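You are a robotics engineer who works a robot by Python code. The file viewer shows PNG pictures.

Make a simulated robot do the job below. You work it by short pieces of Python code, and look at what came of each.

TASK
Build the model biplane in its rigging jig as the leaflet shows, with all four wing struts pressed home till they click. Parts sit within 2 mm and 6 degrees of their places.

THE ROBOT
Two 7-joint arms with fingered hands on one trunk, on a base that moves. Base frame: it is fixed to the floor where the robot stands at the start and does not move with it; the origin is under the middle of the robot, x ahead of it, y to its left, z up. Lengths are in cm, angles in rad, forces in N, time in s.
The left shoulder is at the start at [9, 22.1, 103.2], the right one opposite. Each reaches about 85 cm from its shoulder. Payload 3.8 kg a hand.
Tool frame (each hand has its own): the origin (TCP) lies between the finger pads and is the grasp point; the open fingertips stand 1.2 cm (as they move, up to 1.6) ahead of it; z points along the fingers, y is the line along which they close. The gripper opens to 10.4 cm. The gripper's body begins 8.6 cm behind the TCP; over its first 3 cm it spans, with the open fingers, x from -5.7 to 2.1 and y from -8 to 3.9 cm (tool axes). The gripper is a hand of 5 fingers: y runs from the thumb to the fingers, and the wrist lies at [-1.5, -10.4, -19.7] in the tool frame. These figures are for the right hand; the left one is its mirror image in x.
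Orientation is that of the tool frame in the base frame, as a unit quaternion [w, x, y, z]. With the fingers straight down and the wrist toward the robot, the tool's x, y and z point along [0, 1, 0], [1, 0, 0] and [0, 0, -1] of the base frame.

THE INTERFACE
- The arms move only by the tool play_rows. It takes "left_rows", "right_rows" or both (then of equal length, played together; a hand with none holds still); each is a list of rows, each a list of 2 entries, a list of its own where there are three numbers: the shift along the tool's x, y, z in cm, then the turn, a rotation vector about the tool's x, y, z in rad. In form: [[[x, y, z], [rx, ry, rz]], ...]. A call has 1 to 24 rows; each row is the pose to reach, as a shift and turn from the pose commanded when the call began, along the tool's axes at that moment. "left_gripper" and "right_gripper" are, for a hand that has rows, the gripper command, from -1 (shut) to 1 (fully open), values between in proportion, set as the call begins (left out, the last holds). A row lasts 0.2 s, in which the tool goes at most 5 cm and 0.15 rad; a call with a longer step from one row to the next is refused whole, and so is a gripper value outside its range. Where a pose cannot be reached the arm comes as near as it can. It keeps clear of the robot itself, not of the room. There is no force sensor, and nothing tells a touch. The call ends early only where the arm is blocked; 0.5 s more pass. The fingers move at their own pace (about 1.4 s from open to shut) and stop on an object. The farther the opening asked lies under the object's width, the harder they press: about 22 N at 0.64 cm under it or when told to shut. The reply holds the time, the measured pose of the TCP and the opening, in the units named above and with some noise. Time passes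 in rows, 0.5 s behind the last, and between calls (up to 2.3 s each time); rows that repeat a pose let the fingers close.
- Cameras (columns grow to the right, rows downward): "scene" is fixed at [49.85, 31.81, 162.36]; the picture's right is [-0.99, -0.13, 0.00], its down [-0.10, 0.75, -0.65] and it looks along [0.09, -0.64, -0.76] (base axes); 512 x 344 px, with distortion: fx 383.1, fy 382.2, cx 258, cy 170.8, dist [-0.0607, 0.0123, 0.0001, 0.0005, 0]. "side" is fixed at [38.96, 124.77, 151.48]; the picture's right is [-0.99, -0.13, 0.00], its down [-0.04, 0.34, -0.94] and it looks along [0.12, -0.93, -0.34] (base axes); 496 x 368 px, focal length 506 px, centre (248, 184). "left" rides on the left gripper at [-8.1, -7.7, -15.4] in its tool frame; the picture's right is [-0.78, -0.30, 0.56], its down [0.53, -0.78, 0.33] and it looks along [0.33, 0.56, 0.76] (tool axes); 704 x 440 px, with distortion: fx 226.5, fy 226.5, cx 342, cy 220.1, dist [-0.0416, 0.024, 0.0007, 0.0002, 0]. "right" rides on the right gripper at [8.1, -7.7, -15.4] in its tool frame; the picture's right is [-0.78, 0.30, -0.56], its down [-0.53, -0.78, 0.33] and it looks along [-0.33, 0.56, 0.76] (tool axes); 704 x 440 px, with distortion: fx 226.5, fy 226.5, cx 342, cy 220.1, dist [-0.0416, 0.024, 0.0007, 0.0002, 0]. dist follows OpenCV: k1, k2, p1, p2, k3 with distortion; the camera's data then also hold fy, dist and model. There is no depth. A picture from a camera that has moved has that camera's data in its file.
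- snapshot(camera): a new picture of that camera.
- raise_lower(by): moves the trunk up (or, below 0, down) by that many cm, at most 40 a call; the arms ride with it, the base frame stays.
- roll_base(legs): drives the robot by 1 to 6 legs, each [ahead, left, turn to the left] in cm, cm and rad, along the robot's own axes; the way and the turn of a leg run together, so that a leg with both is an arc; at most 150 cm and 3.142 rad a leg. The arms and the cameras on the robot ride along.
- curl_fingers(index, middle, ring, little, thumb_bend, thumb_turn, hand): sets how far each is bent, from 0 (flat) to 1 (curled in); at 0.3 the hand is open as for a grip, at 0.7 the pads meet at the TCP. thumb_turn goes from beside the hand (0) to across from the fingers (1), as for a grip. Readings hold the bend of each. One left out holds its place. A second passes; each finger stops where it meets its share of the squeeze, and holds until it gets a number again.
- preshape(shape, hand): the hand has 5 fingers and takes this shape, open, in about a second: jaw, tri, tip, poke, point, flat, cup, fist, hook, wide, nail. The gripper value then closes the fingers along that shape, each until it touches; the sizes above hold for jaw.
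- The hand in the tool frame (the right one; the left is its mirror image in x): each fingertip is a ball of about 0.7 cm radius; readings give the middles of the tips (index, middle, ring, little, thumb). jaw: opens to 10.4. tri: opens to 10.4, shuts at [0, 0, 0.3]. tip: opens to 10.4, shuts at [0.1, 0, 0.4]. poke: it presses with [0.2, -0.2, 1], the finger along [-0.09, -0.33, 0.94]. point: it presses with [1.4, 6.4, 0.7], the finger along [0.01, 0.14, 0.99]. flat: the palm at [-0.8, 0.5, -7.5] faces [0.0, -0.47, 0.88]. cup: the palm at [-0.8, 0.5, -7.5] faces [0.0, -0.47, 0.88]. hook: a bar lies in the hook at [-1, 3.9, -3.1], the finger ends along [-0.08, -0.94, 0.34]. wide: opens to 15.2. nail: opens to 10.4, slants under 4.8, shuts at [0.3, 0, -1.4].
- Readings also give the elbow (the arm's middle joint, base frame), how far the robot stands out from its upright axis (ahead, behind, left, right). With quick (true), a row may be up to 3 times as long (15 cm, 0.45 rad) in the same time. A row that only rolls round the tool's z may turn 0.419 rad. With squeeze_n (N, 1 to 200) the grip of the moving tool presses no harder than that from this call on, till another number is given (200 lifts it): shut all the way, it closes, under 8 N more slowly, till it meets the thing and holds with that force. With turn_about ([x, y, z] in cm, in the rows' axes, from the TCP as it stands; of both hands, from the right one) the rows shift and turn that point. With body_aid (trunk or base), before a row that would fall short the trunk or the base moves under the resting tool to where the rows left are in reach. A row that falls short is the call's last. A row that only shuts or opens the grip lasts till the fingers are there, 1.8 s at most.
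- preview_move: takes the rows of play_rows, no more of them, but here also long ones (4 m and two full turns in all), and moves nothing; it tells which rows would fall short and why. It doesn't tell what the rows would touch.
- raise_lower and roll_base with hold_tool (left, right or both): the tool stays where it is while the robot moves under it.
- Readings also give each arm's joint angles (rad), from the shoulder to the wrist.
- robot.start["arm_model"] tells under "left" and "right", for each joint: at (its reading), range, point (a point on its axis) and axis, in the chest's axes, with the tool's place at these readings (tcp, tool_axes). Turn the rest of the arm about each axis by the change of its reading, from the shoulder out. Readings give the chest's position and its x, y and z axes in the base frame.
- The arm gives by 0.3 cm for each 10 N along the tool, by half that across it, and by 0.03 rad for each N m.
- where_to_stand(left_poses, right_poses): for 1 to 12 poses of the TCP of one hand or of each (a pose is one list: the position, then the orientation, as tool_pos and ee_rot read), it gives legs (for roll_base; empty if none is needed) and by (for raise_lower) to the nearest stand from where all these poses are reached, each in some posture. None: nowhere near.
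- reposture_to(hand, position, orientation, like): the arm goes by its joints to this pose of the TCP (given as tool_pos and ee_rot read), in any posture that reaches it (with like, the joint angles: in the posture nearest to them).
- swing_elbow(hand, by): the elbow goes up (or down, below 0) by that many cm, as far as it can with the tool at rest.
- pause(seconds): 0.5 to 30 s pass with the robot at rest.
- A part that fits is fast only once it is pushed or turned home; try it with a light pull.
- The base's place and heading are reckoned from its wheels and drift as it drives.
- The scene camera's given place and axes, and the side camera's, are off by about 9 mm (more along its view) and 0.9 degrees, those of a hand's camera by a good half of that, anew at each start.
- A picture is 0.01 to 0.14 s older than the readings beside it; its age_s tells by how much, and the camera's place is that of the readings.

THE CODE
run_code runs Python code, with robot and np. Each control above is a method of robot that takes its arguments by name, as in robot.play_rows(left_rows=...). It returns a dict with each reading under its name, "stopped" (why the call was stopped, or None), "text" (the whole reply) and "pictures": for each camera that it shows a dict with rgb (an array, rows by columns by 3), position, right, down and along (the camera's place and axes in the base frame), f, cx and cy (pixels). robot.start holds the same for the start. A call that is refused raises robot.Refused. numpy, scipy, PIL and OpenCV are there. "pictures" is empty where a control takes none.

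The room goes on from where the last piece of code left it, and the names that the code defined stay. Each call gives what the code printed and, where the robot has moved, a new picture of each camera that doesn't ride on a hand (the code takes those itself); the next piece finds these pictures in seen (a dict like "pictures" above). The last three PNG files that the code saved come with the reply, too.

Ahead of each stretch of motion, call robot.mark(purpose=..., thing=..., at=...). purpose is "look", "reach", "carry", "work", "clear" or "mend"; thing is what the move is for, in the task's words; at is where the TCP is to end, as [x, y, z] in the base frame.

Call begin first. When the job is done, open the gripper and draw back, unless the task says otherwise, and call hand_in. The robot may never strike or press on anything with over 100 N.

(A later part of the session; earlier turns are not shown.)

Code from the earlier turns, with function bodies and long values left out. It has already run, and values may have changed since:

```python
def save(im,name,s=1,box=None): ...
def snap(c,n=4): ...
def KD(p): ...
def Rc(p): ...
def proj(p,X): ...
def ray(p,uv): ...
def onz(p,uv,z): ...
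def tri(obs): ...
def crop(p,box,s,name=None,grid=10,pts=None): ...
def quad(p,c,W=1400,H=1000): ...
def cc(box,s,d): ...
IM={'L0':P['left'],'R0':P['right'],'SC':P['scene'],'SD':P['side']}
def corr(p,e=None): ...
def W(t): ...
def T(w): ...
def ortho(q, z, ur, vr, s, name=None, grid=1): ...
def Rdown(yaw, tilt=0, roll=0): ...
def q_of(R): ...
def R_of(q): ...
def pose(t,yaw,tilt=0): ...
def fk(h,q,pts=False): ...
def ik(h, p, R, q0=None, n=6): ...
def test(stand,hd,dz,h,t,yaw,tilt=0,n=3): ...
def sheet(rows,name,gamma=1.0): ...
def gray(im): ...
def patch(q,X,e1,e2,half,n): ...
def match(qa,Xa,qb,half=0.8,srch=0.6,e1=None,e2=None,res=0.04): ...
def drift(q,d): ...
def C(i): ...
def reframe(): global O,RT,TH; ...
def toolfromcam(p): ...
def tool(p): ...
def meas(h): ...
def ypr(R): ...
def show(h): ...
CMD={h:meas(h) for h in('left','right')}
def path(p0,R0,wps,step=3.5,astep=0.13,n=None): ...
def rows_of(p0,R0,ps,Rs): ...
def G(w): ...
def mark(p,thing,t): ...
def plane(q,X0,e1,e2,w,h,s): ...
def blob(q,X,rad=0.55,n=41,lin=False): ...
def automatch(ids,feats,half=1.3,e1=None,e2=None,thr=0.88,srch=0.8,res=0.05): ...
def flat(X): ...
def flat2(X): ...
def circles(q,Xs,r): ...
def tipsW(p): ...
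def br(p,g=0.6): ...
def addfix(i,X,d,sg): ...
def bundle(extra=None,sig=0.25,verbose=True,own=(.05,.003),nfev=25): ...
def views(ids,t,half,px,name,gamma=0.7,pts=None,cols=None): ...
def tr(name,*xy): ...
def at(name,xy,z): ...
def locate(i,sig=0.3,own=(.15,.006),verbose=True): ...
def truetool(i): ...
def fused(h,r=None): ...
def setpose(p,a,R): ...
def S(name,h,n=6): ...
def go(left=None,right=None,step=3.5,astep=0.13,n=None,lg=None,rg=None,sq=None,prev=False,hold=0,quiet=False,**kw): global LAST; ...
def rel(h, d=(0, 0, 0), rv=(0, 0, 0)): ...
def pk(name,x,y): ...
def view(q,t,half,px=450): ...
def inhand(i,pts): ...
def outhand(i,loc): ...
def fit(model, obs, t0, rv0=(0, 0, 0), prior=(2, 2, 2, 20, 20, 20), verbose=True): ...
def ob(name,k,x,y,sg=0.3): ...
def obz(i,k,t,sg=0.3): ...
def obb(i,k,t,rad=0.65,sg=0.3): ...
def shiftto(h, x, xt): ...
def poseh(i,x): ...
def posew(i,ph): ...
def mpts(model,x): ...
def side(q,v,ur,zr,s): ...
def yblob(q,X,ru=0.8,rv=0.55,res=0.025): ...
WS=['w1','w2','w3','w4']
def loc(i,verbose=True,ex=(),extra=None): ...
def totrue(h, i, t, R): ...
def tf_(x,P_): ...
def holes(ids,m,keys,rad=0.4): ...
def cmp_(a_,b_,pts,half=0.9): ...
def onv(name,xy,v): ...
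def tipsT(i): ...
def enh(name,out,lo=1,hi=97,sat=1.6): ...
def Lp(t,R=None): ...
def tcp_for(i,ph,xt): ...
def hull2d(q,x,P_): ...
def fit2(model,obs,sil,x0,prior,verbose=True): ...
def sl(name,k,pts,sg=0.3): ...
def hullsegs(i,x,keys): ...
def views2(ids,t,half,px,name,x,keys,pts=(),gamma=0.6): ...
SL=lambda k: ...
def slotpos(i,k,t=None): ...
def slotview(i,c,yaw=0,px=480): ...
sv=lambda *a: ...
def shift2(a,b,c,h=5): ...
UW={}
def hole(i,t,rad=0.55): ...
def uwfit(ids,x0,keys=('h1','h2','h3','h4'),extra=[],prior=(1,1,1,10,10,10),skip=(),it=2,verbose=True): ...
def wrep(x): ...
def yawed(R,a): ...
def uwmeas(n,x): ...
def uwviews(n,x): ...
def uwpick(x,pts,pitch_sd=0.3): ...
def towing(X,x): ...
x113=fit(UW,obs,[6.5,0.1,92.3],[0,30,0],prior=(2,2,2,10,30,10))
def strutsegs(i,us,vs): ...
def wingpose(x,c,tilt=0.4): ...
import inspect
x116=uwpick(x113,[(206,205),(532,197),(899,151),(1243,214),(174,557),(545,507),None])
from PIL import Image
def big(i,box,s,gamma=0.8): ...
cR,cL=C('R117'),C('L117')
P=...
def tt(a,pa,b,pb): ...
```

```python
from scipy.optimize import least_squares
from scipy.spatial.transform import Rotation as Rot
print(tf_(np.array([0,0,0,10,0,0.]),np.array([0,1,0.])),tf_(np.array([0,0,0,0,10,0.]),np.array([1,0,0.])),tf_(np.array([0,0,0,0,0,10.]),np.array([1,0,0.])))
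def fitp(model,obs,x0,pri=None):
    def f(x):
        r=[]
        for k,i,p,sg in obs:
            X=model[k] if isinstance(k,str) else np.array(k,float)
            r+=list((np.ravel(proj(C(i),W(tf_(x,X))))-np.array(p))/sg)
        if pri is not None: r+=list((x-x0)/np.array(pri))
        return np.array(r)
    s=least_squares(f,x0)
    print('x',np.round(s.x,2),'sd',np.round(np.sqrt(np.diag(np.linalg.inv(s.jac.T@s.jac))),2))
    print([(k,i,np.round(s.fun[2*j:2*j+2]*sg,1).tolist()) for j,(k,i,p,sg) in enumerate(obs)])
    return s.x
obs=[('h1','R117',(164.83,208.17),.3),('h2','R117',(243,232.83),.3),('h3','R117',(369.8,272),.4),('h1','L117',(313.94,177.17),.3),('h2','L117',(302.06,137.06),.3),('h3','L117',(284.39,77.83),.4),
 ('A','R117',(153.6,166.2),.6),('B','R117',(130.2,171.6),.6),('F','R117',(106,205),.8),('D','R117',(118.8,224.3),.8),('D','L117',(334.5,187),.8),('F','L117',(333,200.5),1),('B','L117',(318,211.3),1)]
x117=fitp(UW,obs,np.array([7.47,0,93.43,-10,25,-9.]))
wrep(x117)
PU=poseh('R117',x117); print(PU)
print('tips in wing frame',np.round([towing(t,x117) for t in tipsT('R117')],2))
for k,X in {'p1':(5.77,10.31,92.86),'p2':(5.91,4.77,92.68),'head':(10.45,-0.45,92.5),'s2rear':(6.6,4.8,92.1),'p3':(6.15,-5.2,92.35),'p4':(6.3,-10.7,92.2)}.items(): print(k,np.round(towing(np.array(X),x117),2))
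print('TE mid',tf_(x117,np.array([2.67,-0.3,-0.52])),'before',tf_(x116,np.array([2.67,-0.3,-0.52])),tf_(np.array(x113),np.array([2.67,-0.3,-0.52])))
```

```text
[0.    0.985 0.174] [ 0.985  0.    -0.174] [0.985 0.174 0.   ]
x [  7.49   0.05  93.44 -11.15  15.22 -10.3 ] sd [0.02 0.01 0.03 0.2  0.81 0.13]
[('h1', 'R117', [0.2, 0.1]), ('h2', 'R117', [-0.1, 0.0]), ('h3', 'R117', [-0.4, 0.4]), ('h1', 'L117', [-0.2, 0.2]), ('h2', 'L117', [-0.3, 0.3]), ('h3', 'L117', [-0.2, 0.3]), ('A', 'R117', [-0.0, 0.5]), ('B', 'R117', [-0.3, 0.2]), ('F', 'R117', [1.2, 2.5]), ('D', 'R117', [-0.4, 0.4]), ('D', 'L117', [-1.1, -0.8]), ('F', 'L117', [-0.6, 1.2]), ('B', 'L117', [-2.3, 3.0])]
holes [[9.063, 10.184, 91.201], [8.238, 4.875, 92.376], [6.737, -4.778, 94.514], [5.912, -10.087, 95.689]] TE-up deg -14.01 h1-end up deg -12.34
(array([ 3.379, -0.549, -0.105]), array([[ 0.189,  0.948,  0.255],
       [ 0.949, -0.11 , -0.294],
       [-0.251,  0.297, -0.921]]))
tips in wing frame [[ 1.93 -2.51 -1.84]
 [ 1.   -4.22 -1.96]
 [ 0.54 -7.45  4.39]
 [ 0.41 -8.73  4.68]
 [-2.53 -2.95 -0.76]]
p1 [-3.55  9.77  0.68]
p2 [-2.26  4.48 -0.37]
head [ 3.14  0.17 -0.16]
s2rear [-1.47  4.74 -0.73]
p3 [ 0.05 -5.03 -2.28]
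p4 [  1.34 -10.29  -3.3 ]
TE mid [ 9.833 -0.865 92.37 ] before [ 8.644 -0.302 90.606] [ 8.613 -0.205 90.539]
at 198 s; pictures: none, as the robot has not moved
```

```python
now={'p1':(5.77,10.31,92.86),'p2':(5.91,4.77,92.68),'head':(10.45,-0.45,92.5),'s2rear':(6.6,4.8,92.1),'p3':(6.15,-5.2,92.35),'s3rear':(6.8,-5.2,91.75),'p4':(6.3,-10.7,92.2),'pylrear':(6.95,-0.4,92.9)}
nom={'p1':(4.72,10.61,92.47),'p2':(4.63,5.14,92.47),'head':(9.1,0.07,91.8),'s2rear':(5.38,5.14,91.97),'p3':(4.5,-4.85,92.47),'s3rear':(5.25,-4.85,91.97),'p4':(4.45,-10.35,92.47),'pylrear':(5.6,0.05,91.97)}
tipw=np.array([towing(t,x117) for t in tipsT('R117')])
xs=[x117,np.array([7.1,0.12,93.33,-7,15.2,-8.0]),np.array([6.65,0.2,93.2,-3.5,15.2,-5.5]),np.array([6.05,0.2,93.15,0,15.2,-2.5])]
for x,s in zip(xs,[0,0.3,0.62,1]):
    print('s',s)
    Q={k:np.array(now[k])*(1-s)+np.array(nom[k])*s for k in now}
    print({k:np.round(towing(Q[k],x),2).tolist() for k in Q})
    tp=np.array([tf_(x,t) for t in tipw])
    print(' idx',np.round(tp[0],2),'mid',np.round(tp[1],2),'mid-s3',np.round(tp[1]-Q['s3rear'],2))
    t,R=tcp_for('R117',PU,x); print(' tcp',np.round(t,2),np.round(ypr(R) if False else 0),np.round(R,2).tolist())
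print(CMD['right'])
```

```text
s 0
{'p1': [-3.55, 9.77, 0.68], 'p2': [-2.26, 4.48, -0.37], 'head': [3.14, 0.17, -0.16], 's2rear': [-1.47, 4.74, -0.73], 'p3': [0.05, -5.03, -2.28], 's3rear': [0.81, -4.81, -2.67], 'p4': [1.34, -10.29, -3.3], 'pylrear': [-0.29, -0.4, -0.74]}
 idx [ 8.43 -3.07 91.77] mid [ 7.26 -4.55 92.25] mid-s3 [0.46 0.65 0.5 ]
 tcp [ 6.56 -3.23 93.11] 0 [[0.39, 0.8, -0.45], [0.92, -0.35, 0.18], [-0.01, -0.48, -0.87]]
s 0.3
{'p1': [-3.0, 9.99, 0.04], 'p2': [-2.05, 4.59, -0.62], 'head': [3.14, 0.09, -0.25], 's2rear': [-1.24, 4.77, -0.96], 'p3': [-0.34, -5.17, -1.82], 's3rear': [0.45, -5.01, -2.19], 'p4': [0.61, -10.55, -2.46], 'pylrear': [-0.29, -0.35, -0.87]}
 idx [ 8.14 -2.83 91.43] mid [ 7.02 -4.38 91.78] mid-s3 [ 0.68  0.72 -0.03]
 tcp [ 6.27 -3.15 92.74] 0 [[0.36, 0.81, -0.45], [0.93, -0.28, 0.24], [0.06, -0.51, -0.86]]
s 0.62
{'p1': [-2.38, 10.14, -0.48], 'p2': [-1.8, 4.68, -0.8], 'head': [3.17, 0.01, -0.32], 's2rear': [-0.96, 4.8, -1.12], 'p3': [-0.73, -5.23, -1.4], 's3rear': [0.09, -5.12, -1.73], 'p4': [-0.13, -10.68, -1.71], 'pylrear': [-0.26, -0.3, -1.0]}
 idx [ 7.8  -2.58 91.11] mid [ 6.73 -4.18 91.36] mid-s3 [ 0.89  0.8  -0.53]
 tcp [ 5.94 -3.05 92.4 ] 0 [[0.33, 0.82, -0.46], [0.94, -0.22, 0.28], [0.13, -0.52, -0.84]]
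s 1
{'p1': [-1.55, 10.35, -1.06], 'p2': [-1.4, 4.88, -1.06], 'head': [3.3, 0.01, -0.5], 's2rear': [-0.55, 4.91, -1.34], 'p3': [-1.1, -5.11, -1.03], 's3rear': [-0.24, -5.07, -1.32], 'p4': [-0.91, -10.61, -1.01], 'pylrear': [-0.12, -0.16, -1.26]}
 idx [ 7.32 -2.38 90.88] mid [ 6.32 -4.04 91.02] mid-s3 [ 1.07  0.81 -0.95]
 tcp [ 5.48 -3.02 92.13] 0 [[0.29, 0.83, -0.47], [0.94, -0.15, 0.31], [0.19, -0.53, -0.82]]
(array([ 52.869, -28.204,  93.154]), array([[ 0.696,  0.623, -0.357],
       [ 0.718, -0.613,  0.329],
       [-0.014, -0.485, -0.874]]))
at 198 s; pictures: none, as the robot has not moved
```

```python
RT=(W(np.array([1,0,0.]))-W(np.zeros(3)),W(np.array([0,1,0.]))-W(np.zeros(3)),W(np.array([0,0,1.]))-W(np.zeros(3)))
RT=np.array(RT).T
def cur(h): return T(CMD[h][0]), RT.T@CMD[h][1]
def chk(h,wps):
    t0,R0=cur(h)
    for t,R in wps:
        print('  d',np.round(np.array(t)-t0,2),'rot(T) deg',np.round(np.degrees(Rot.from_matrix(R@R0.T).as_rotvec()),1))
wps=[totrue('right','R117',*tcp_for('R117',PU,x)) for x in xs]
chk('right',wps)
```

```text
d [-0. -0. -0.] rot(T) deg [ 0.  0. -0.]
  d [-0.29  0.08 -0.37] rot(T) deg [ 4.4 -0.2  1.7]
  d [-0.62  0.18 -0.72] rot(T) deg [ 8.2 -0.3  3.7]
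  d [-1.08  0.21 -0.99] rot(T) deg [12.  -0.3  6.2]
at 198 s; pictures: none, as the robot has not moved
```

```python
mark('mend','upper wing: ease it off the pilot so the model settles in the jig',wps[2][0])
go(right=wps[1:3],step=0.25,astep=0.03,hold=1)
S('R118','right');S('L118','left')
loc('R118',ex=WS);loc('L118',ex=WS)
def two(n,boxR=(90,30,460,330),boxL=(200,10,420,230)):
    Image.fromarray(big('R%d'%n,boxR,4)).save('b.png')
    Image.fromarray(big('L%d'%n,boxL,5)).save('c.png')
two(118)
x118p=posew('R118',PU); print(x118p)
uwviews(118,x118p)
```

```text
right T [ 5.877 -3.138 92.422] ypr [-15.11  31.35   8.29] err [ 0.084 -0.144 -0.016] [ 0.09 -0.13 -0.11] w 2.92 q [ 1.93  0.62 -1.35  1.81  1.61 -1.69  1.54]
R118 n 2 rms 0.10 {} own [-0.049 -0.047 -0.017 -0.001  0.001  0.001] tool [ 5.932 -3.061 92.416] [-14.975  31.321   8.379] minus given [ 0.055  0.078 -0.006]
    []
L118 n 12 rms 0.09 {} own [ 0.038  0.052 -0.04   0.     0.001 -0.001] tool [ 9.281 20.568 91.244] [-90.135  -0.12    0.061] minus given [0.01  0.074 0.005]
    ['n0']
[ 6.638  0.195 93.211 -3.691 15.156 -5.413]
at 200 s; pictures: scene, side, b.png, c.png, a.png
```

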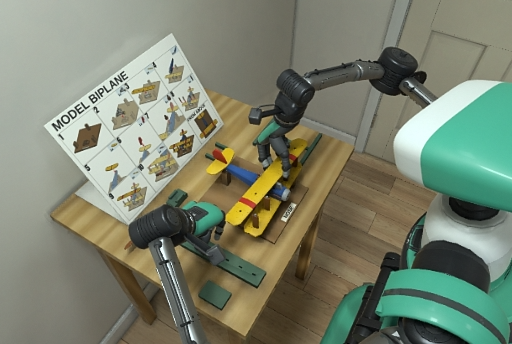

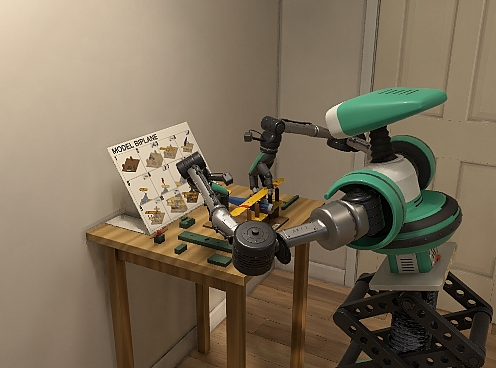

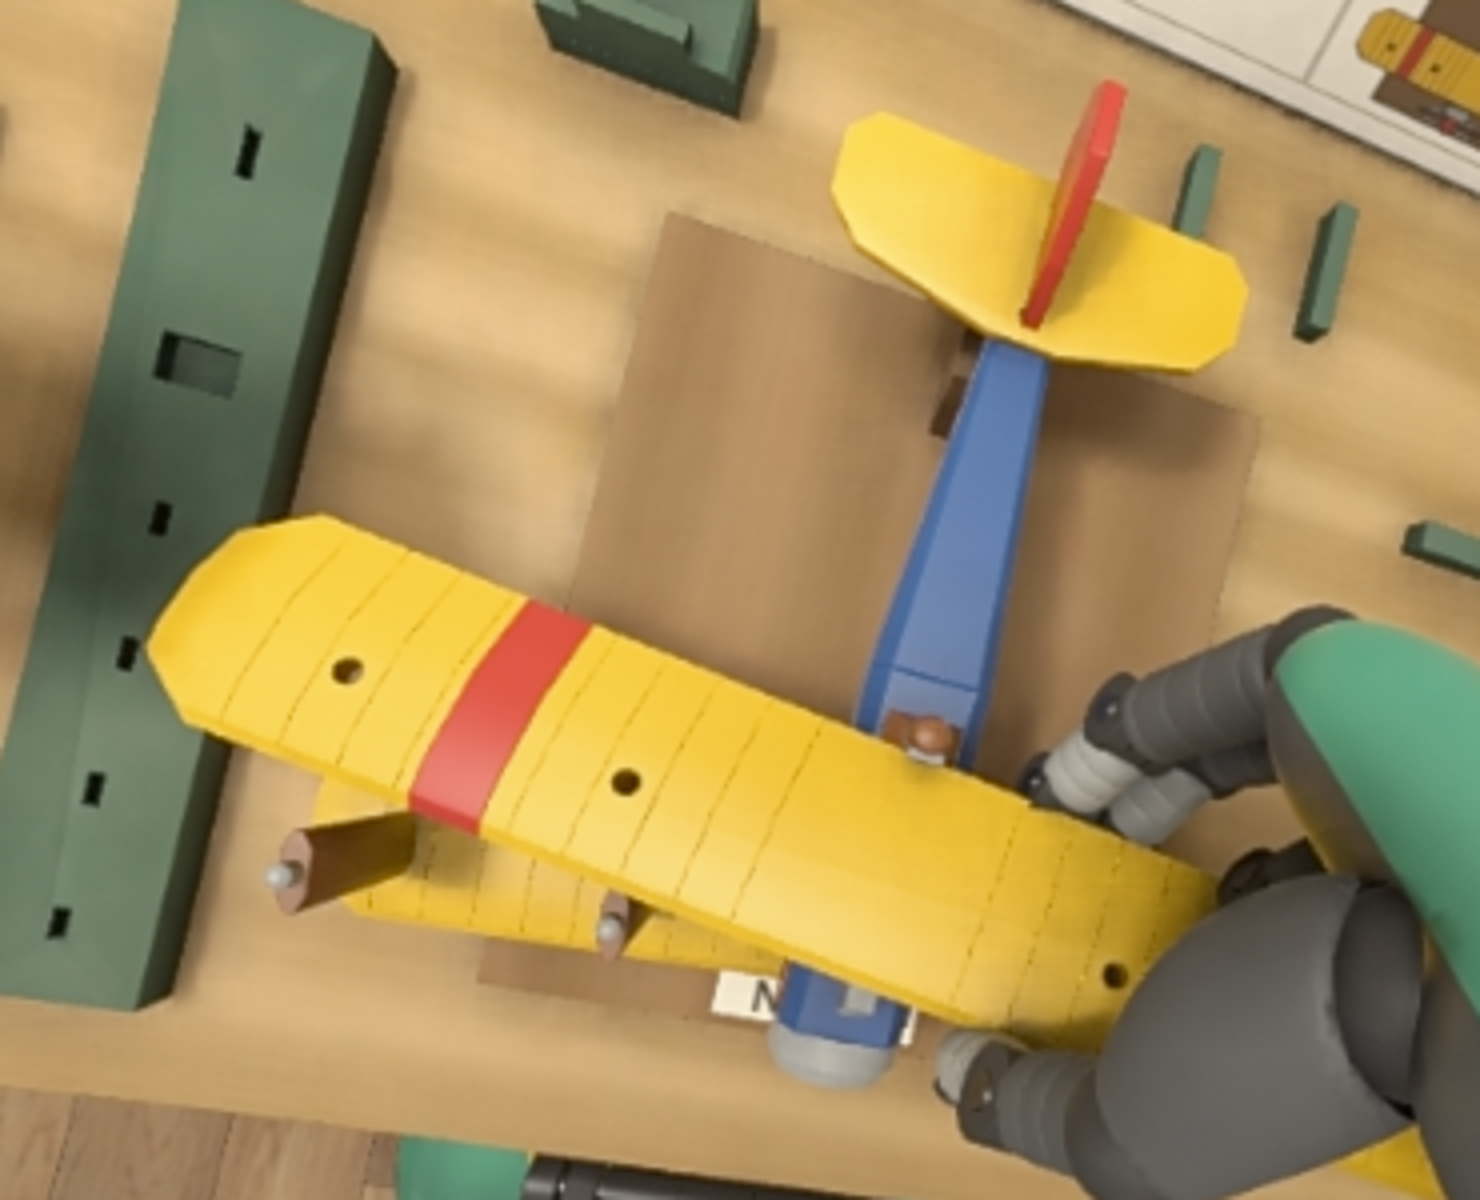

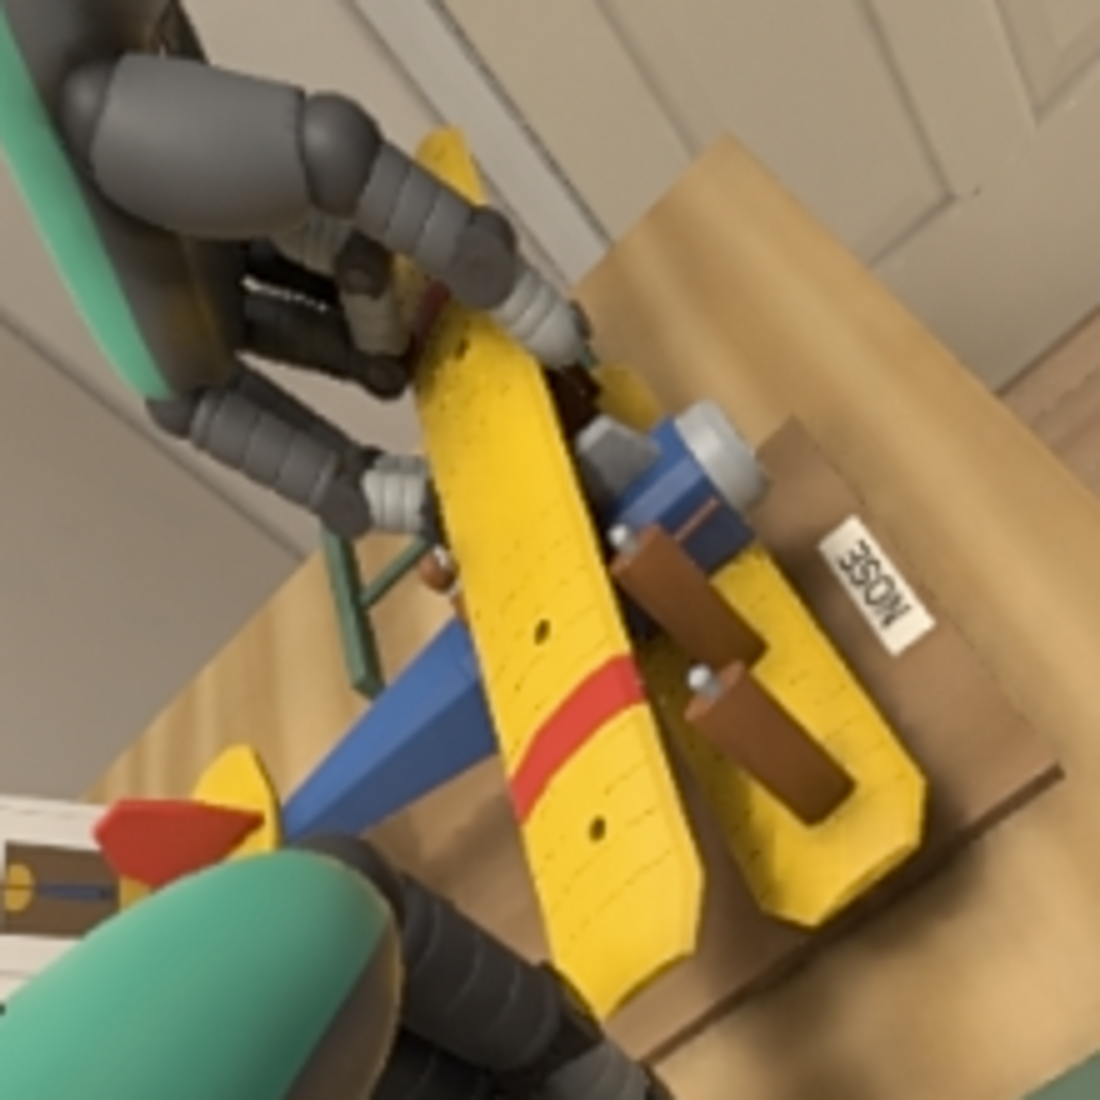

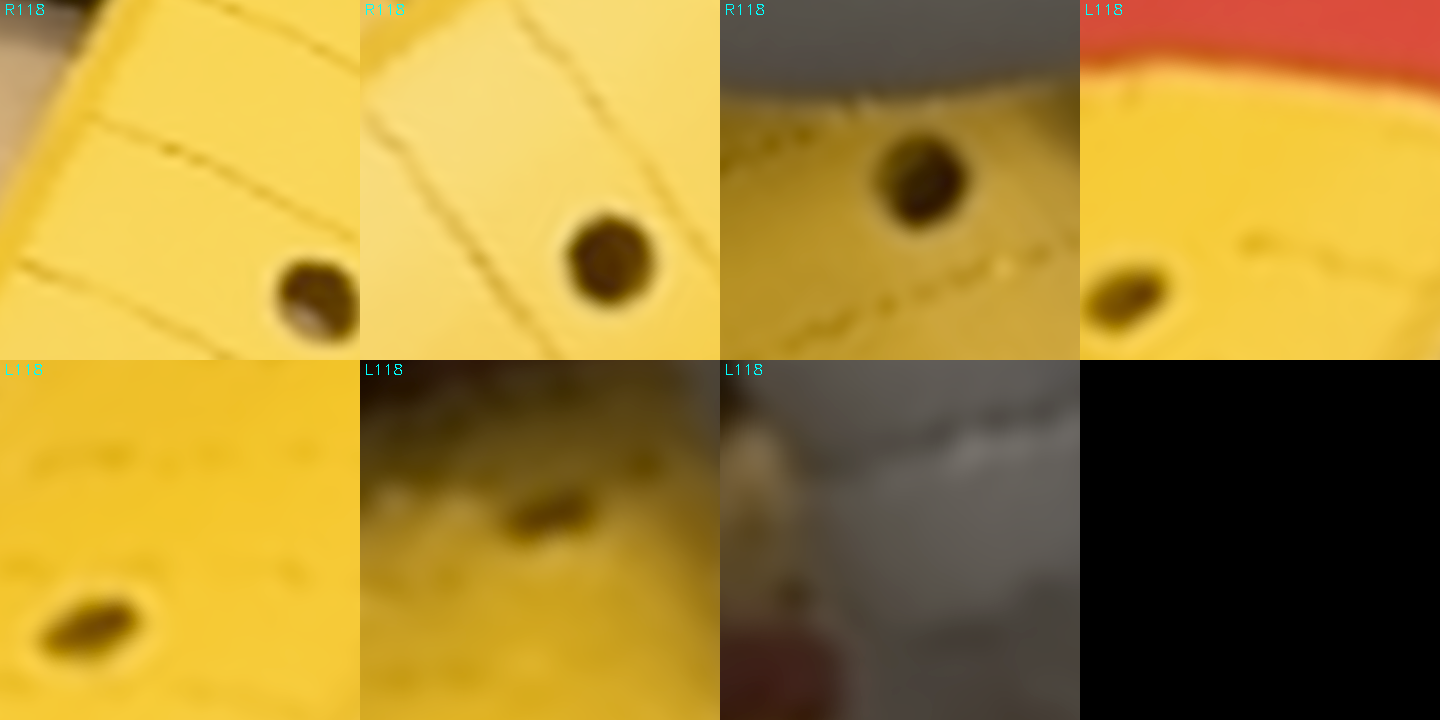

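```python
x118=uwpick(x118p,[(318,300),(610,260),(922,181),(1126,298),(90,630),(549,516),None],pitch_sd=5)
def bR(x,y,box=(90,30),s=4): return (box[0]+(x-s/2)/s, box[1]+(y-s/2)/s)
def bL(x,y,box=(200,10),s=5): return (box[0]+(x-s/2)/s, box[1]+(y-s/2)/s)
print('p1',tt('R118',bR(281,876),'L118',bL(700,678)))
print('p2',tt('R118',bR(610,928),'L118',bL(620,537)))
print('head',tt('R118',bR(931,736),'L118',bL(437,568)))
print('finfront',tt('R118',bR(1031,320),'L118',bL(262,820)))
print('finfront before',tt('R116',(330+(487-4.5)/9,55+(660-4.5)/9),'L116',(205+(686-7)/14,150+(325-7)/14)))
print('LEtip',tt('R118',bR(358,910),'L118',bL(925,780)))
print(IM['R118']['tips'])
uwviews(118,x118)
```

```text
h1 ri [0.34 0.08] h2 ri [-0.16 -0.03] h3 ri [-0.6  -0.03] h1 le [-0.09 -0.19] h2 le [-0.12 -0.09] h3 le [-0.11  0.08] 
pose [ 6.864  0.314 93.013 -8.125 15.194 -9.43 ] sd [0.01  0.013 0.018 0.421 4.981 0.38 ]
holes [[8.363, 10.569, 91.327], [7.578, 5.197, 92.21], [6.15, -4.569, 93.817], [5.365, -9.941, 94.7]] TE-up deg -14.39 h1-end up deg -9.24
p1 (array([ 4.7 , 10.35, 92.42]), np.float64(0.1))
p2 (array([ 4.89,  4.82, 92.41]), np.float64(0.2))
head (array([ 9.77, -0.23, 92.24]), np.float64(0.7))
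finfront (array([19.27, -0.37, 90.44]), np.float64(0.5))
finfront before (array([18.96, -0.28, 90.41]), np.float64(0.6))
LEtip (array([ 2.66, 11.11, 87.01]), np.float64(0.6))
[[ 0.83  2.13  0.36]
 [-0.84  1.78  0.22]
 [-2.45 -0.57 -6.18]
 [-3.6  -0.68 -6.78]
 [ 0.11 -2.45  0.24]]
at 200 s; pictures: a.png
```

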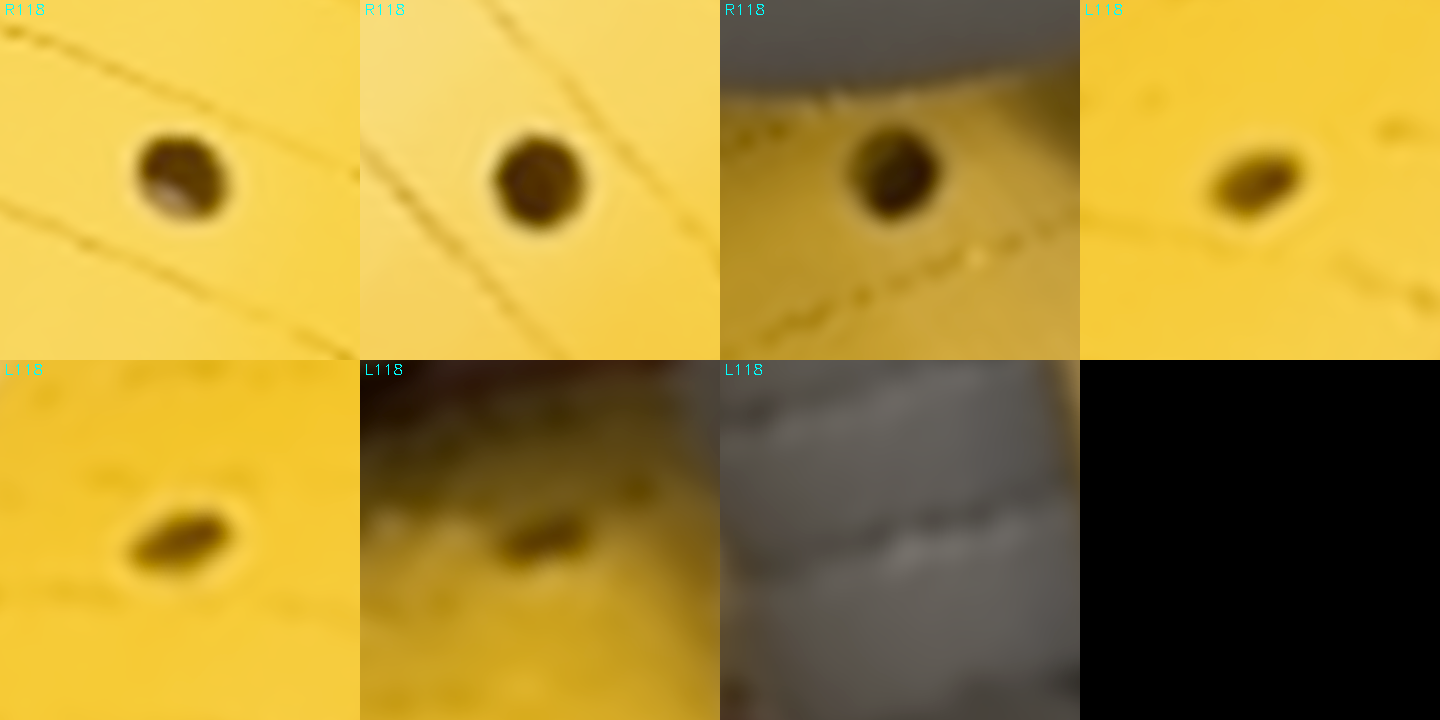

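```python
obs=[('h1','R118',bR(346,670),.3),('h2','R118',bR(625,781),.3),('h3','R118',bR(1114,975),.4),('h1','L118',bL(597,828),.3),('h2','L118',bL(542,630),.3),('h3','L118',bL(462,349),.4),
 ('A','R118',bR(322,516),.5),('B','R118',bR(240,531),.5),('D','R118',bR(187,722),.7),('D','L118',bL(703,880),.8),('F','L118',bL(695,951),1)]
x118=fitp(UW,obs,x118)
wrep(x118)
PU=poseh('R118',x118); print(PU)
tipw=np.array([towing(t,x118) for t in tipsT('R118')]); print(np.round(tipw,2))
now={'p1':(4.7,10.35,92.45),'p2':(4.89,4.82,92.45),'head':(9.77,-0.23,92.2),'s2rear':(5.65,4.85,91.95),'p3':(5.25,-5.15,92.45),'s3rear':(6.0,-5.15,91.95),'p4':(5.45,-10.65,92.45),'pylrear':(6.1,-0.2,92.3)}
xs=[x118,np.array([6.45,0.3,93.05,-4.5,15,-6]),np.array([5.95,0.25,93.15,-1,13,-3]),np.array([5.3,0.2,93.6,0,6,-1.5])]
for x,s in zip(xs,[0,0.6,1,1]):
    print('s',s)
    Q={k:np.array(now[k])*(1-s)+np.array(nom[k])*s for k in now}
    print({k:np.round(towing(Q[k],x),2).tolist() for k in Q})
    tp=np.array([tf_(x,t) for t in tipw])
    print(' idx',np.round(tp[0],2),'mid',np.round(tp[1],2),'mid-s3',np.round(tp[1]-Q['s3rear'],2))
wps=[totrue('right','R118',*tcp_for('R118',PU,x)) for x in xs]
chk('right',wps)
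go(right=wps[1:],step=0.3,astep=0.035,prev=True)
```

```text
x [ 6.88  0.33 93.03 -8.47 12.74 -9.25] sd [0.02 0.01 0.03 0.2  0.8  0.12]
[('h1', 'R118', [0.5, 0.3]), ('h2', 'R118', [-0.2, 0.2]), ('h3', 'R118', [-0.3, 0.2]), ('h1', 'L118', [0.0, 0.2]), ('h2', 'L118', [-0.2, 0.5]), ('h3', 'L118', [-0.4, 0.1]), ('A', 'R118', [-0.1, -0.4]), ('B', 'R118', [-0.2, -0.2]), ('D', 'R118', [-0.6, 0.2]), ('D', 'L118', [-0.6, -1.7]), ('F', 'L118', [-0.6, -0.0])]
holes [[8.373, 10.584, 91.319], [7.589, 5.215, 92.217], [6.164, -4.548, 93.85], [5.38, -9.917, 94.747]] TE-up deg -11.94 h1-end up deg -9.4
(array([ 3.565, -0.291, -0.027]), array([[ 0.127,  0.94 ,  0.315],
       [ 0.941, -0.013, -0.339],
       [-0.315,  0.34 , -0.886]]))
[[ 1.81 -2.47 -2.03]
 [ 1.31 -4.09 -2.31]
 [ 0.91 -7.74  3.65]
 [ 0.85 -9.03  3.86]
 [-2.55 -3.13 -0.59]]
s 0
{'p1': [-3.73, 9.56, 0.21], 'p2': [-2.58, 4.19, -0.45], 'head': [3.06, -0.0, -0.21], 's2rear': [-1.75, 4.41, -0.75], 'p3': [-0.48, -5.49, -1.64], 's3rear': [0.34, -5.3, -1.95], 'p4': [0.67, -10.83, -2.29], 'pylrear': [-0.5, -0.51, -0.95]}
 idx [ 7.8  -2.66 91.11] mid [ 7.02 -4.18 91.2 ] mid-s3 [ 1.02  0.97 -0.75]
s 0.6
{'p1': [-2.68, 10.01, -0.37], 'p2': [-2.03, 4.57, -0.72], 'head': [3.12, 0.02, -0.31], 's2rear': [-1.18, 4.69, -1.0], 'p3': [-0.84, -5.33, -1.34], 's3rear': [0.01, -5.21, -1.62], 'p4': [-0.17, -10.77, -1.67], 'pylrear': [-0.34, -0.32, -1.11]}
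 idx [ 7.43 -2.49 90.86] mid [ 6.72 -4.05 90.86] mid-s3 [ 1.17  0.92 -1.1 ]
s 1
{'p1': [-1.6, 10.3, -0.82], 'p2': [-1.4, 4.83, -0.9], 'head': [3.38, 0.01, -0.61], 's2rear': [-0.55, 4.88, -1.22], 'p3': [-0.98, -5.15, -1.05], 's3rear': [-0.14, -5.1, -1.37], 'p4': [-0.74, -10.64, -1.12], 'pylrear': [-0.07, -0.19, -1.23]}
 idx [ 7.13 -2.34 90.83] mid [ 6.5  -3.93 90.7 ] mid-s3 [ 1.25  0.92 -1.27]
s 1
{'p1': [-0.73, 10.39, -1.2], 'p2': [-0.68, 4.92, -1.2], 'head': [3.97, -0.03, -1.39], 's2rear': [0.12, 4.94, -1.62], 'p3': [-0.55, -5.07, -1.2], 's3rear': [0.25, -5.05, -1.62], 'p4': [-0.45, -10.57, -1.2], 'pylrear': [0.47, -0.14, -1.59]}
 idx [ 6.82 -2.32 91.4 ] mid [ 6.26 -3.92 91.17] mid-s3 [ 1.01  0.93 -0.8 ]
  d [-0.  0.  0.] rot(T) deg [-0.  0. -0.]
  d [-0.3  -0.02 -0.21] rot(T) deg [4.5 2.1 2.6]
  d [-0.61 -0.04 -0.36] rot(T) deg [8.1 0.1 5.4]
  d [-1.04 -0.08 -0.03] rot(T) deg [ 8.8 -6.9  7.3]
11 every row is in reach
at 200 s; pictures: scene, side
```

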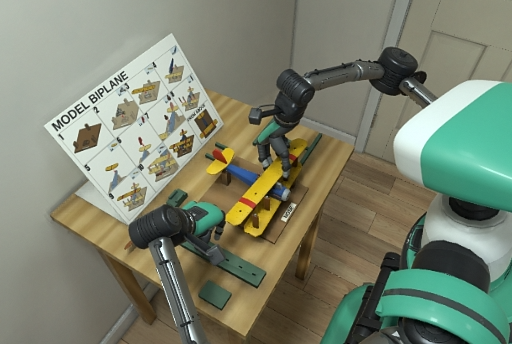

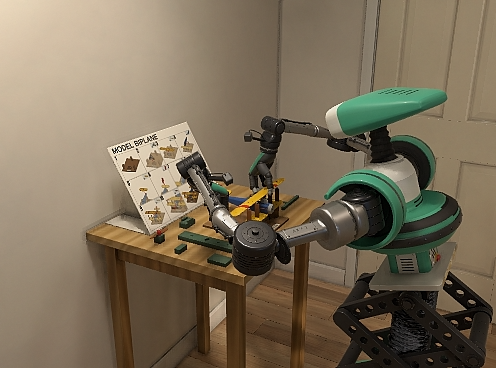

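```python
xs=[np.array([6.62,0.33,93.08,-2.5,13,-7.5]),np.array([6.1,0.3,93.2,1.5,12,-4.0])]
wps=[totrue('right','R118',*tcp_for('R118',PU,x)) for x in xs]
chk('right',wps)
for x in xs:
    tp=np.array([tf_(x,t) for t in tipw]); print(' idx',np.round(tp[0],2),'mid',np.round(tp[1],2),'thumb',np.round(tp[4],2), 'p3',np.round(towing(np.array([4.9,-5,92.47]),x),2),'p4',np.round(towing(np.array([5,-10.5,92.47]),x),2))
mark('mend','upper wing: level it and bring it off the pilot',wps[-1][0])
go(right=wps,step=0.25,astep=0.03,hold=1)
S('R119','right');S('L119','left')
loc('R119',ex=WS);loc('L119',ex=WS)
two(119)
x119p=posew('R119',PU); print(x119p)
```

```text
d [-0.19  0.06 -0.31] rot(T) deg [ 6.1 -0.1  1.1]
  d [-0.51  0.08 -0.46] rot(T) deg [10.4 -1.2  4.2]
 idx [ 7.6  -2.42 90.85] mid [ 6.85 -3.96 90.78] thumb [ 3.63 -2.44 93.25] p3 [-0.81 -5.46 -1.14] p4 [  0.02 -10.89  -1.27]
 idx [ 7.27 -2.22 90.79] mid [ 6.61 -3.78 90.59] thumb [ 3.26 -2.63 93.09] p3 [-0.67 -5.39 -0.79] p4 [ -0.2  -10.86  -0.58]
right T [ 5.497 -3.03  91.936] ypr [-4.55 31.79 20.12] err [ 0.218 -0.112 -0.043] [-0.29 -0.23  0.03] w 2.64 q [ 1.87  0.74 -1.31  1.89  1.65 -1.52  1.44]
R119 n 2 rms 0.09 {} own [-0.038 -0.034 -0.006 -0.001  0.001  0.001] tool [ 5.528 -2.966 91.936] [-4.45  31.763 20.187] minus given [0.031 0.063 0.   ]
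    []
L119 n 12 rms 0.11 {} own [ 0.039  0.06  -0.034  0.001  0.001 -0.   ] tool [ 9.282 20.573 91.251] [-90.134  -0.099   0.059] minus given [ 0.014  0.079 -0.005]
    ['n0']
[ 6.199  0.328 93.156  1.084 11.892 -3.905]
at 202 s; pictures: scene, side, b.png, c.png
```

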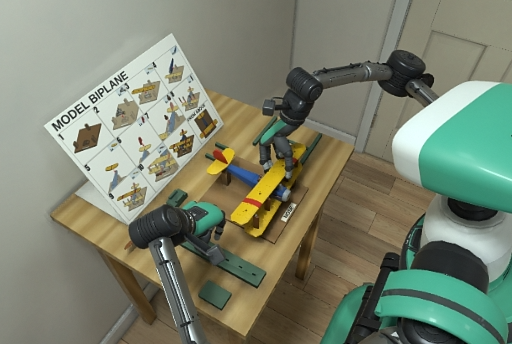

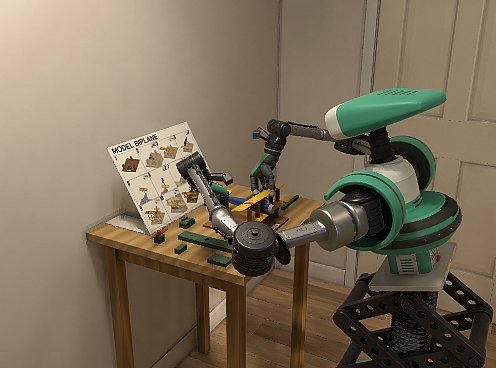

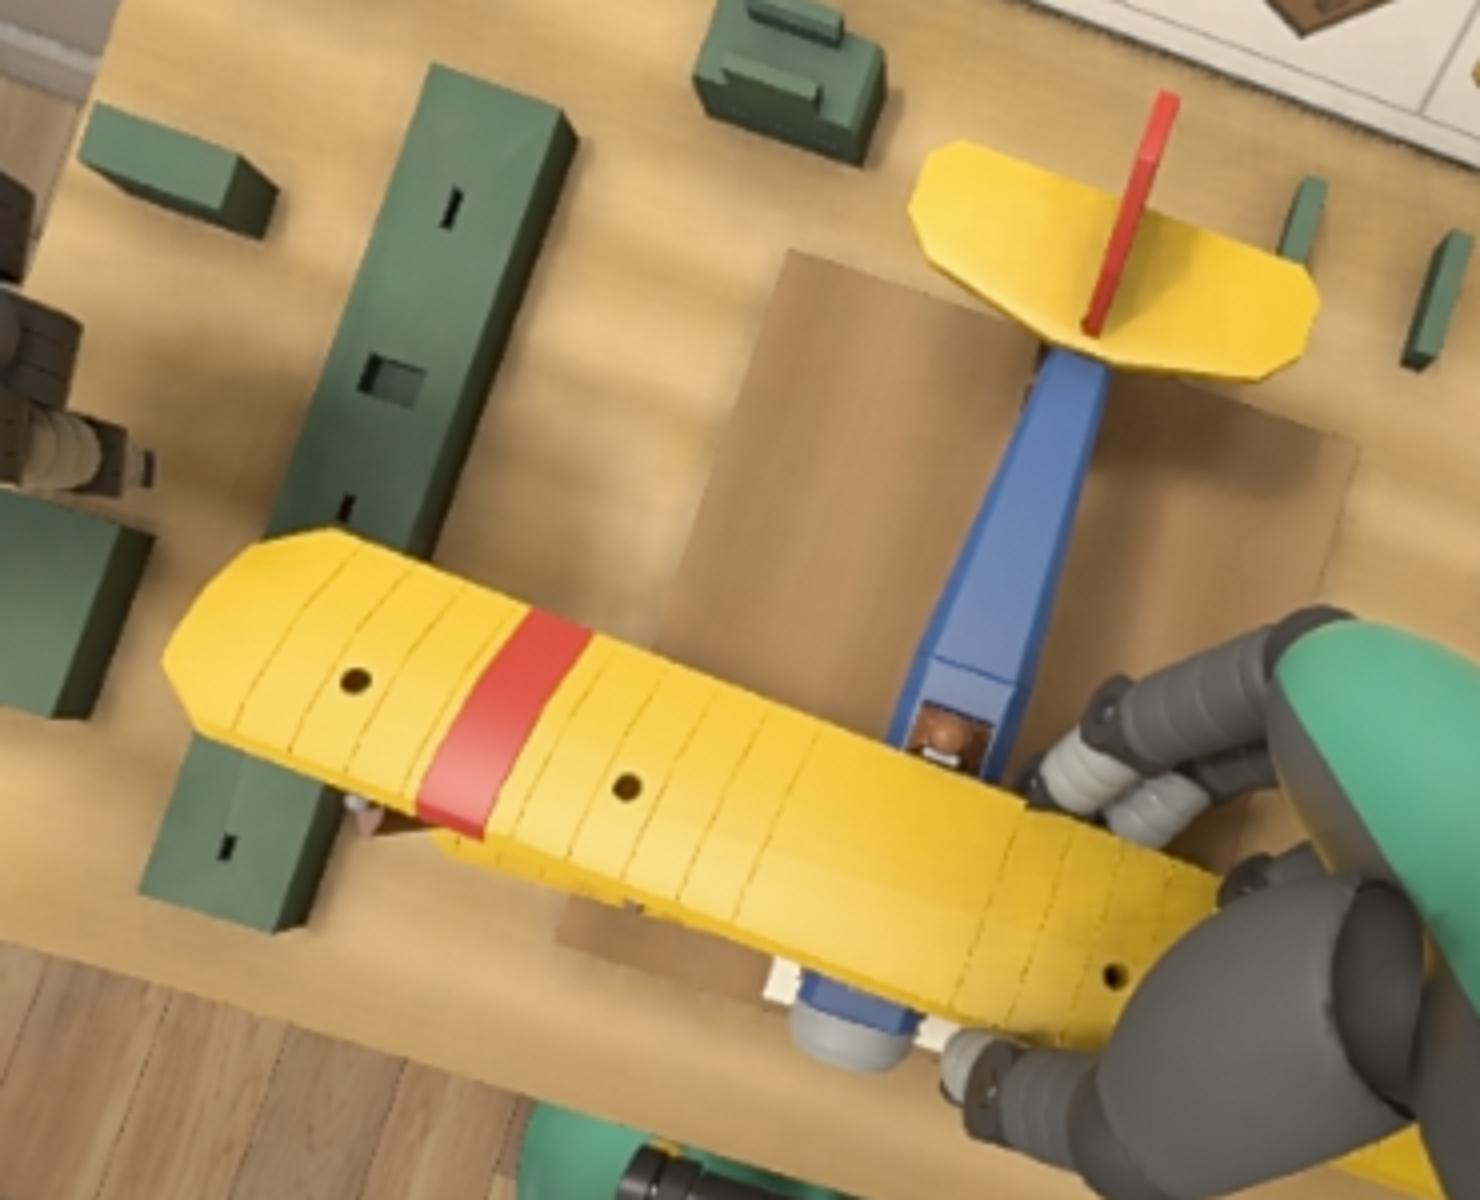

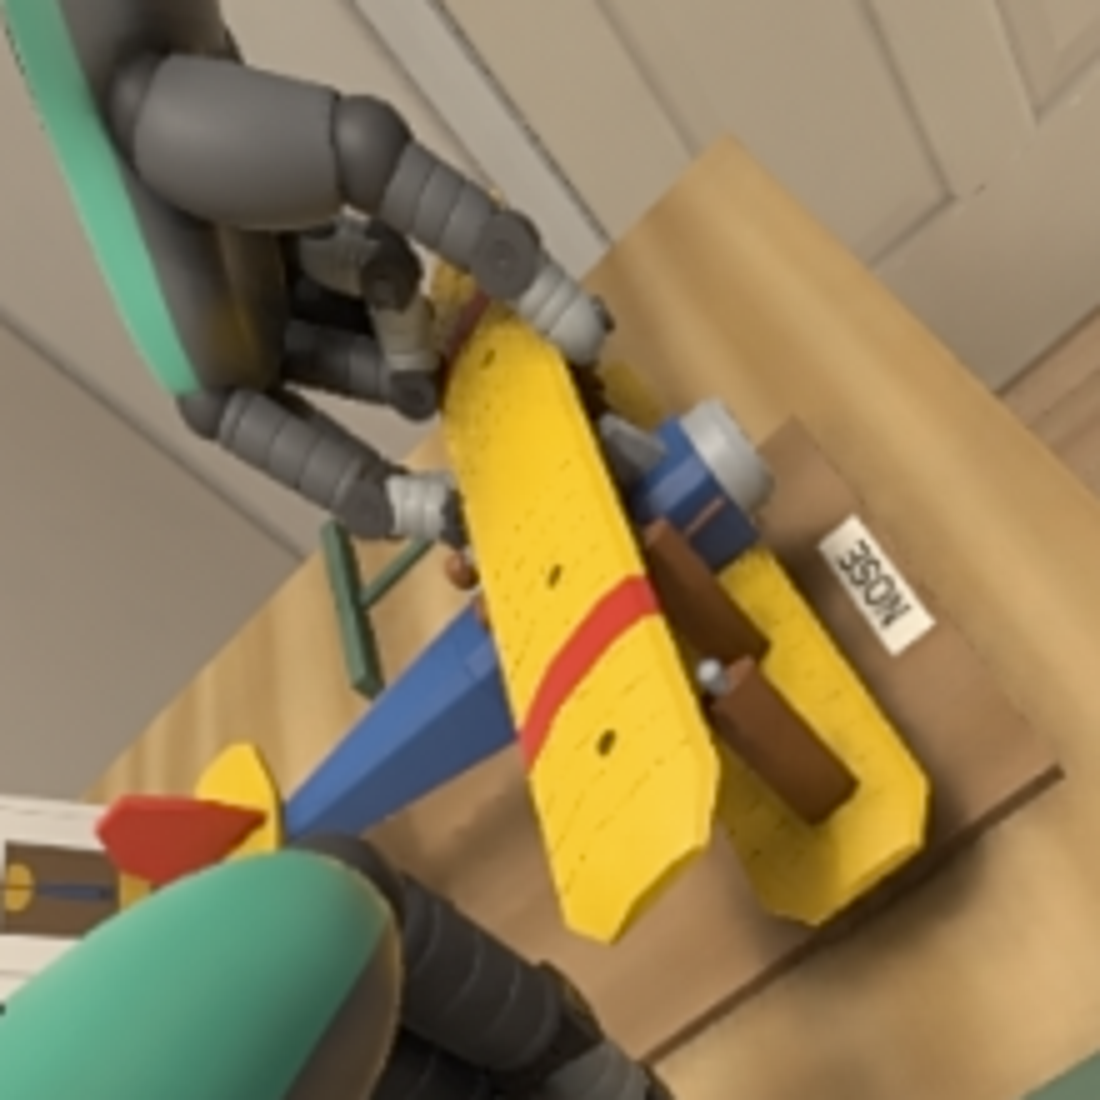

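```python
obs=[('h1','R119',bR(355,681),.3),('h2','R119',bR(626,787),.3),('h3','R119',bR(1114,975),.4),('h1','L119',bL(606,742),.3),('h2','L119',bL(554,576),.3),('h3','L119',bL(489,358),.4),
 ('A','R119',bR(333,529),.5),('B','R119',bR(253,545),.5),('D','R119',bR(197,733),.7),('D','L119',bL(719,765),.8),('F','L119',bL(709,850),1),('A','L119',bL(566,928),1)]
x119=fitp(UW,obs,x119p)
wrep(x119)
PU=poseh('R119',x119); print(PU)
tipw=np.array([towing(t,x119) for t in tipsT('R119')]); print(np.round(tipw,2)); print(tipsT('R119'))
print('p1',tt('R119',bR(353,804),'L119',bL(710,671)))
print('head',tt('R119',bR(945,735),'L119',bL(461,570)))
print('finfront',tt('R119',bR(1093,328),'L119',bL(265,819)))
print([k for k in IM if k[0]=='L'][-25:])
Image.fromarray(np.vstack([np.hstack([big(i,(205,70,400,205),4) for i in ('L116','L119')])])).save('a.png')
a=IM['L116']['rgb'];b=IM['L119']['rgb']
d=np.stack([a.mean(2),b.mean(2),b.mean(2)],2)[70:205,205:400]
Image.fromarray(d.astype(np.uint8)).resize((195*7,135*7),Image.BICUBIC).save('b.png')
```

```text
x [ 6.14  0.32 93.1  -0.22 12.76 -3.48] sd [0.02 0.01 0.03 0.18 0.76 0.1 ]
[('h1', 'R119', [0.2, -0.0]), ('h2', 'R119', [0.1, 0.1]), ('h3', 'R119', [-0.0, 0.5]), ('h1', 'L119', [0.1, 0.4]), ('h2', 'L119', [0.1, 0.2]), ('h3', 'L119', [-0.5, 0.3]), ('A', 'R119', [-0.3, -0.0]), ('B', 'R119', [-0.3, 0.1]), ('D', 'R119', [-0.0, 0.0]), ('D', 'L119', [-0.7, -1.0]), ('F', 'L119', [-0.3, -0.6]), ('A', 'L119', [-0.2, -0.8])]
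holes [[6.772, 10.798, 92.99], [6.443, 5.308, 93.049], [5.845, -4.674, 93.155], [5.516, -10.163, 93.213]] TE-up deg -12.74 h1-end up deg -0.61
(array([ 3.525, -0.308,  0.038]), array([[ 0.127,  0.932,  0.34 ],
       [ 0.945, -0.01 , -0.326],
       [-0.301,  0.362, -0.882]]))
[[ 1.77 -2.32 -1.98]
 [ 1.19 -4.03 -2.26]
 [ 1.08 -7.95  3.71]
 [ 0.92 -9.24  3.87]
 [-2.56 -3.21 -0.72]]
[[ 7.289 -2.105 90.807]
 [ 6.557 -3.77  90.674]
 [ 7.539 -7.696 96.566]
 [ 7.342 -8.976 96.769]
 [ 3.302 -2.734 92.996]]
p1 (array([ 4.45, 10.43, 92.46]), np.float64(0.3))
head (array([ 9.3 , -0.1 , 91.82]), np.float64(0.2))
finfront (array([19.18, -0.35, 90.4 ]), np.float64(0.5))
['L88', 'L89', 'L90', 'L91', 'L92', 'L93', 'L94', 'L95', 'L96', 'L97', 'L100', 'L104', 'L105', 'L107', 'L108', 'L109', 'L110', 'L111', 'L112', 'L113', 'L114', 'L116', 'L117', 'L118', 'L119']
at 202 s; pictures: a.png, b.png
```

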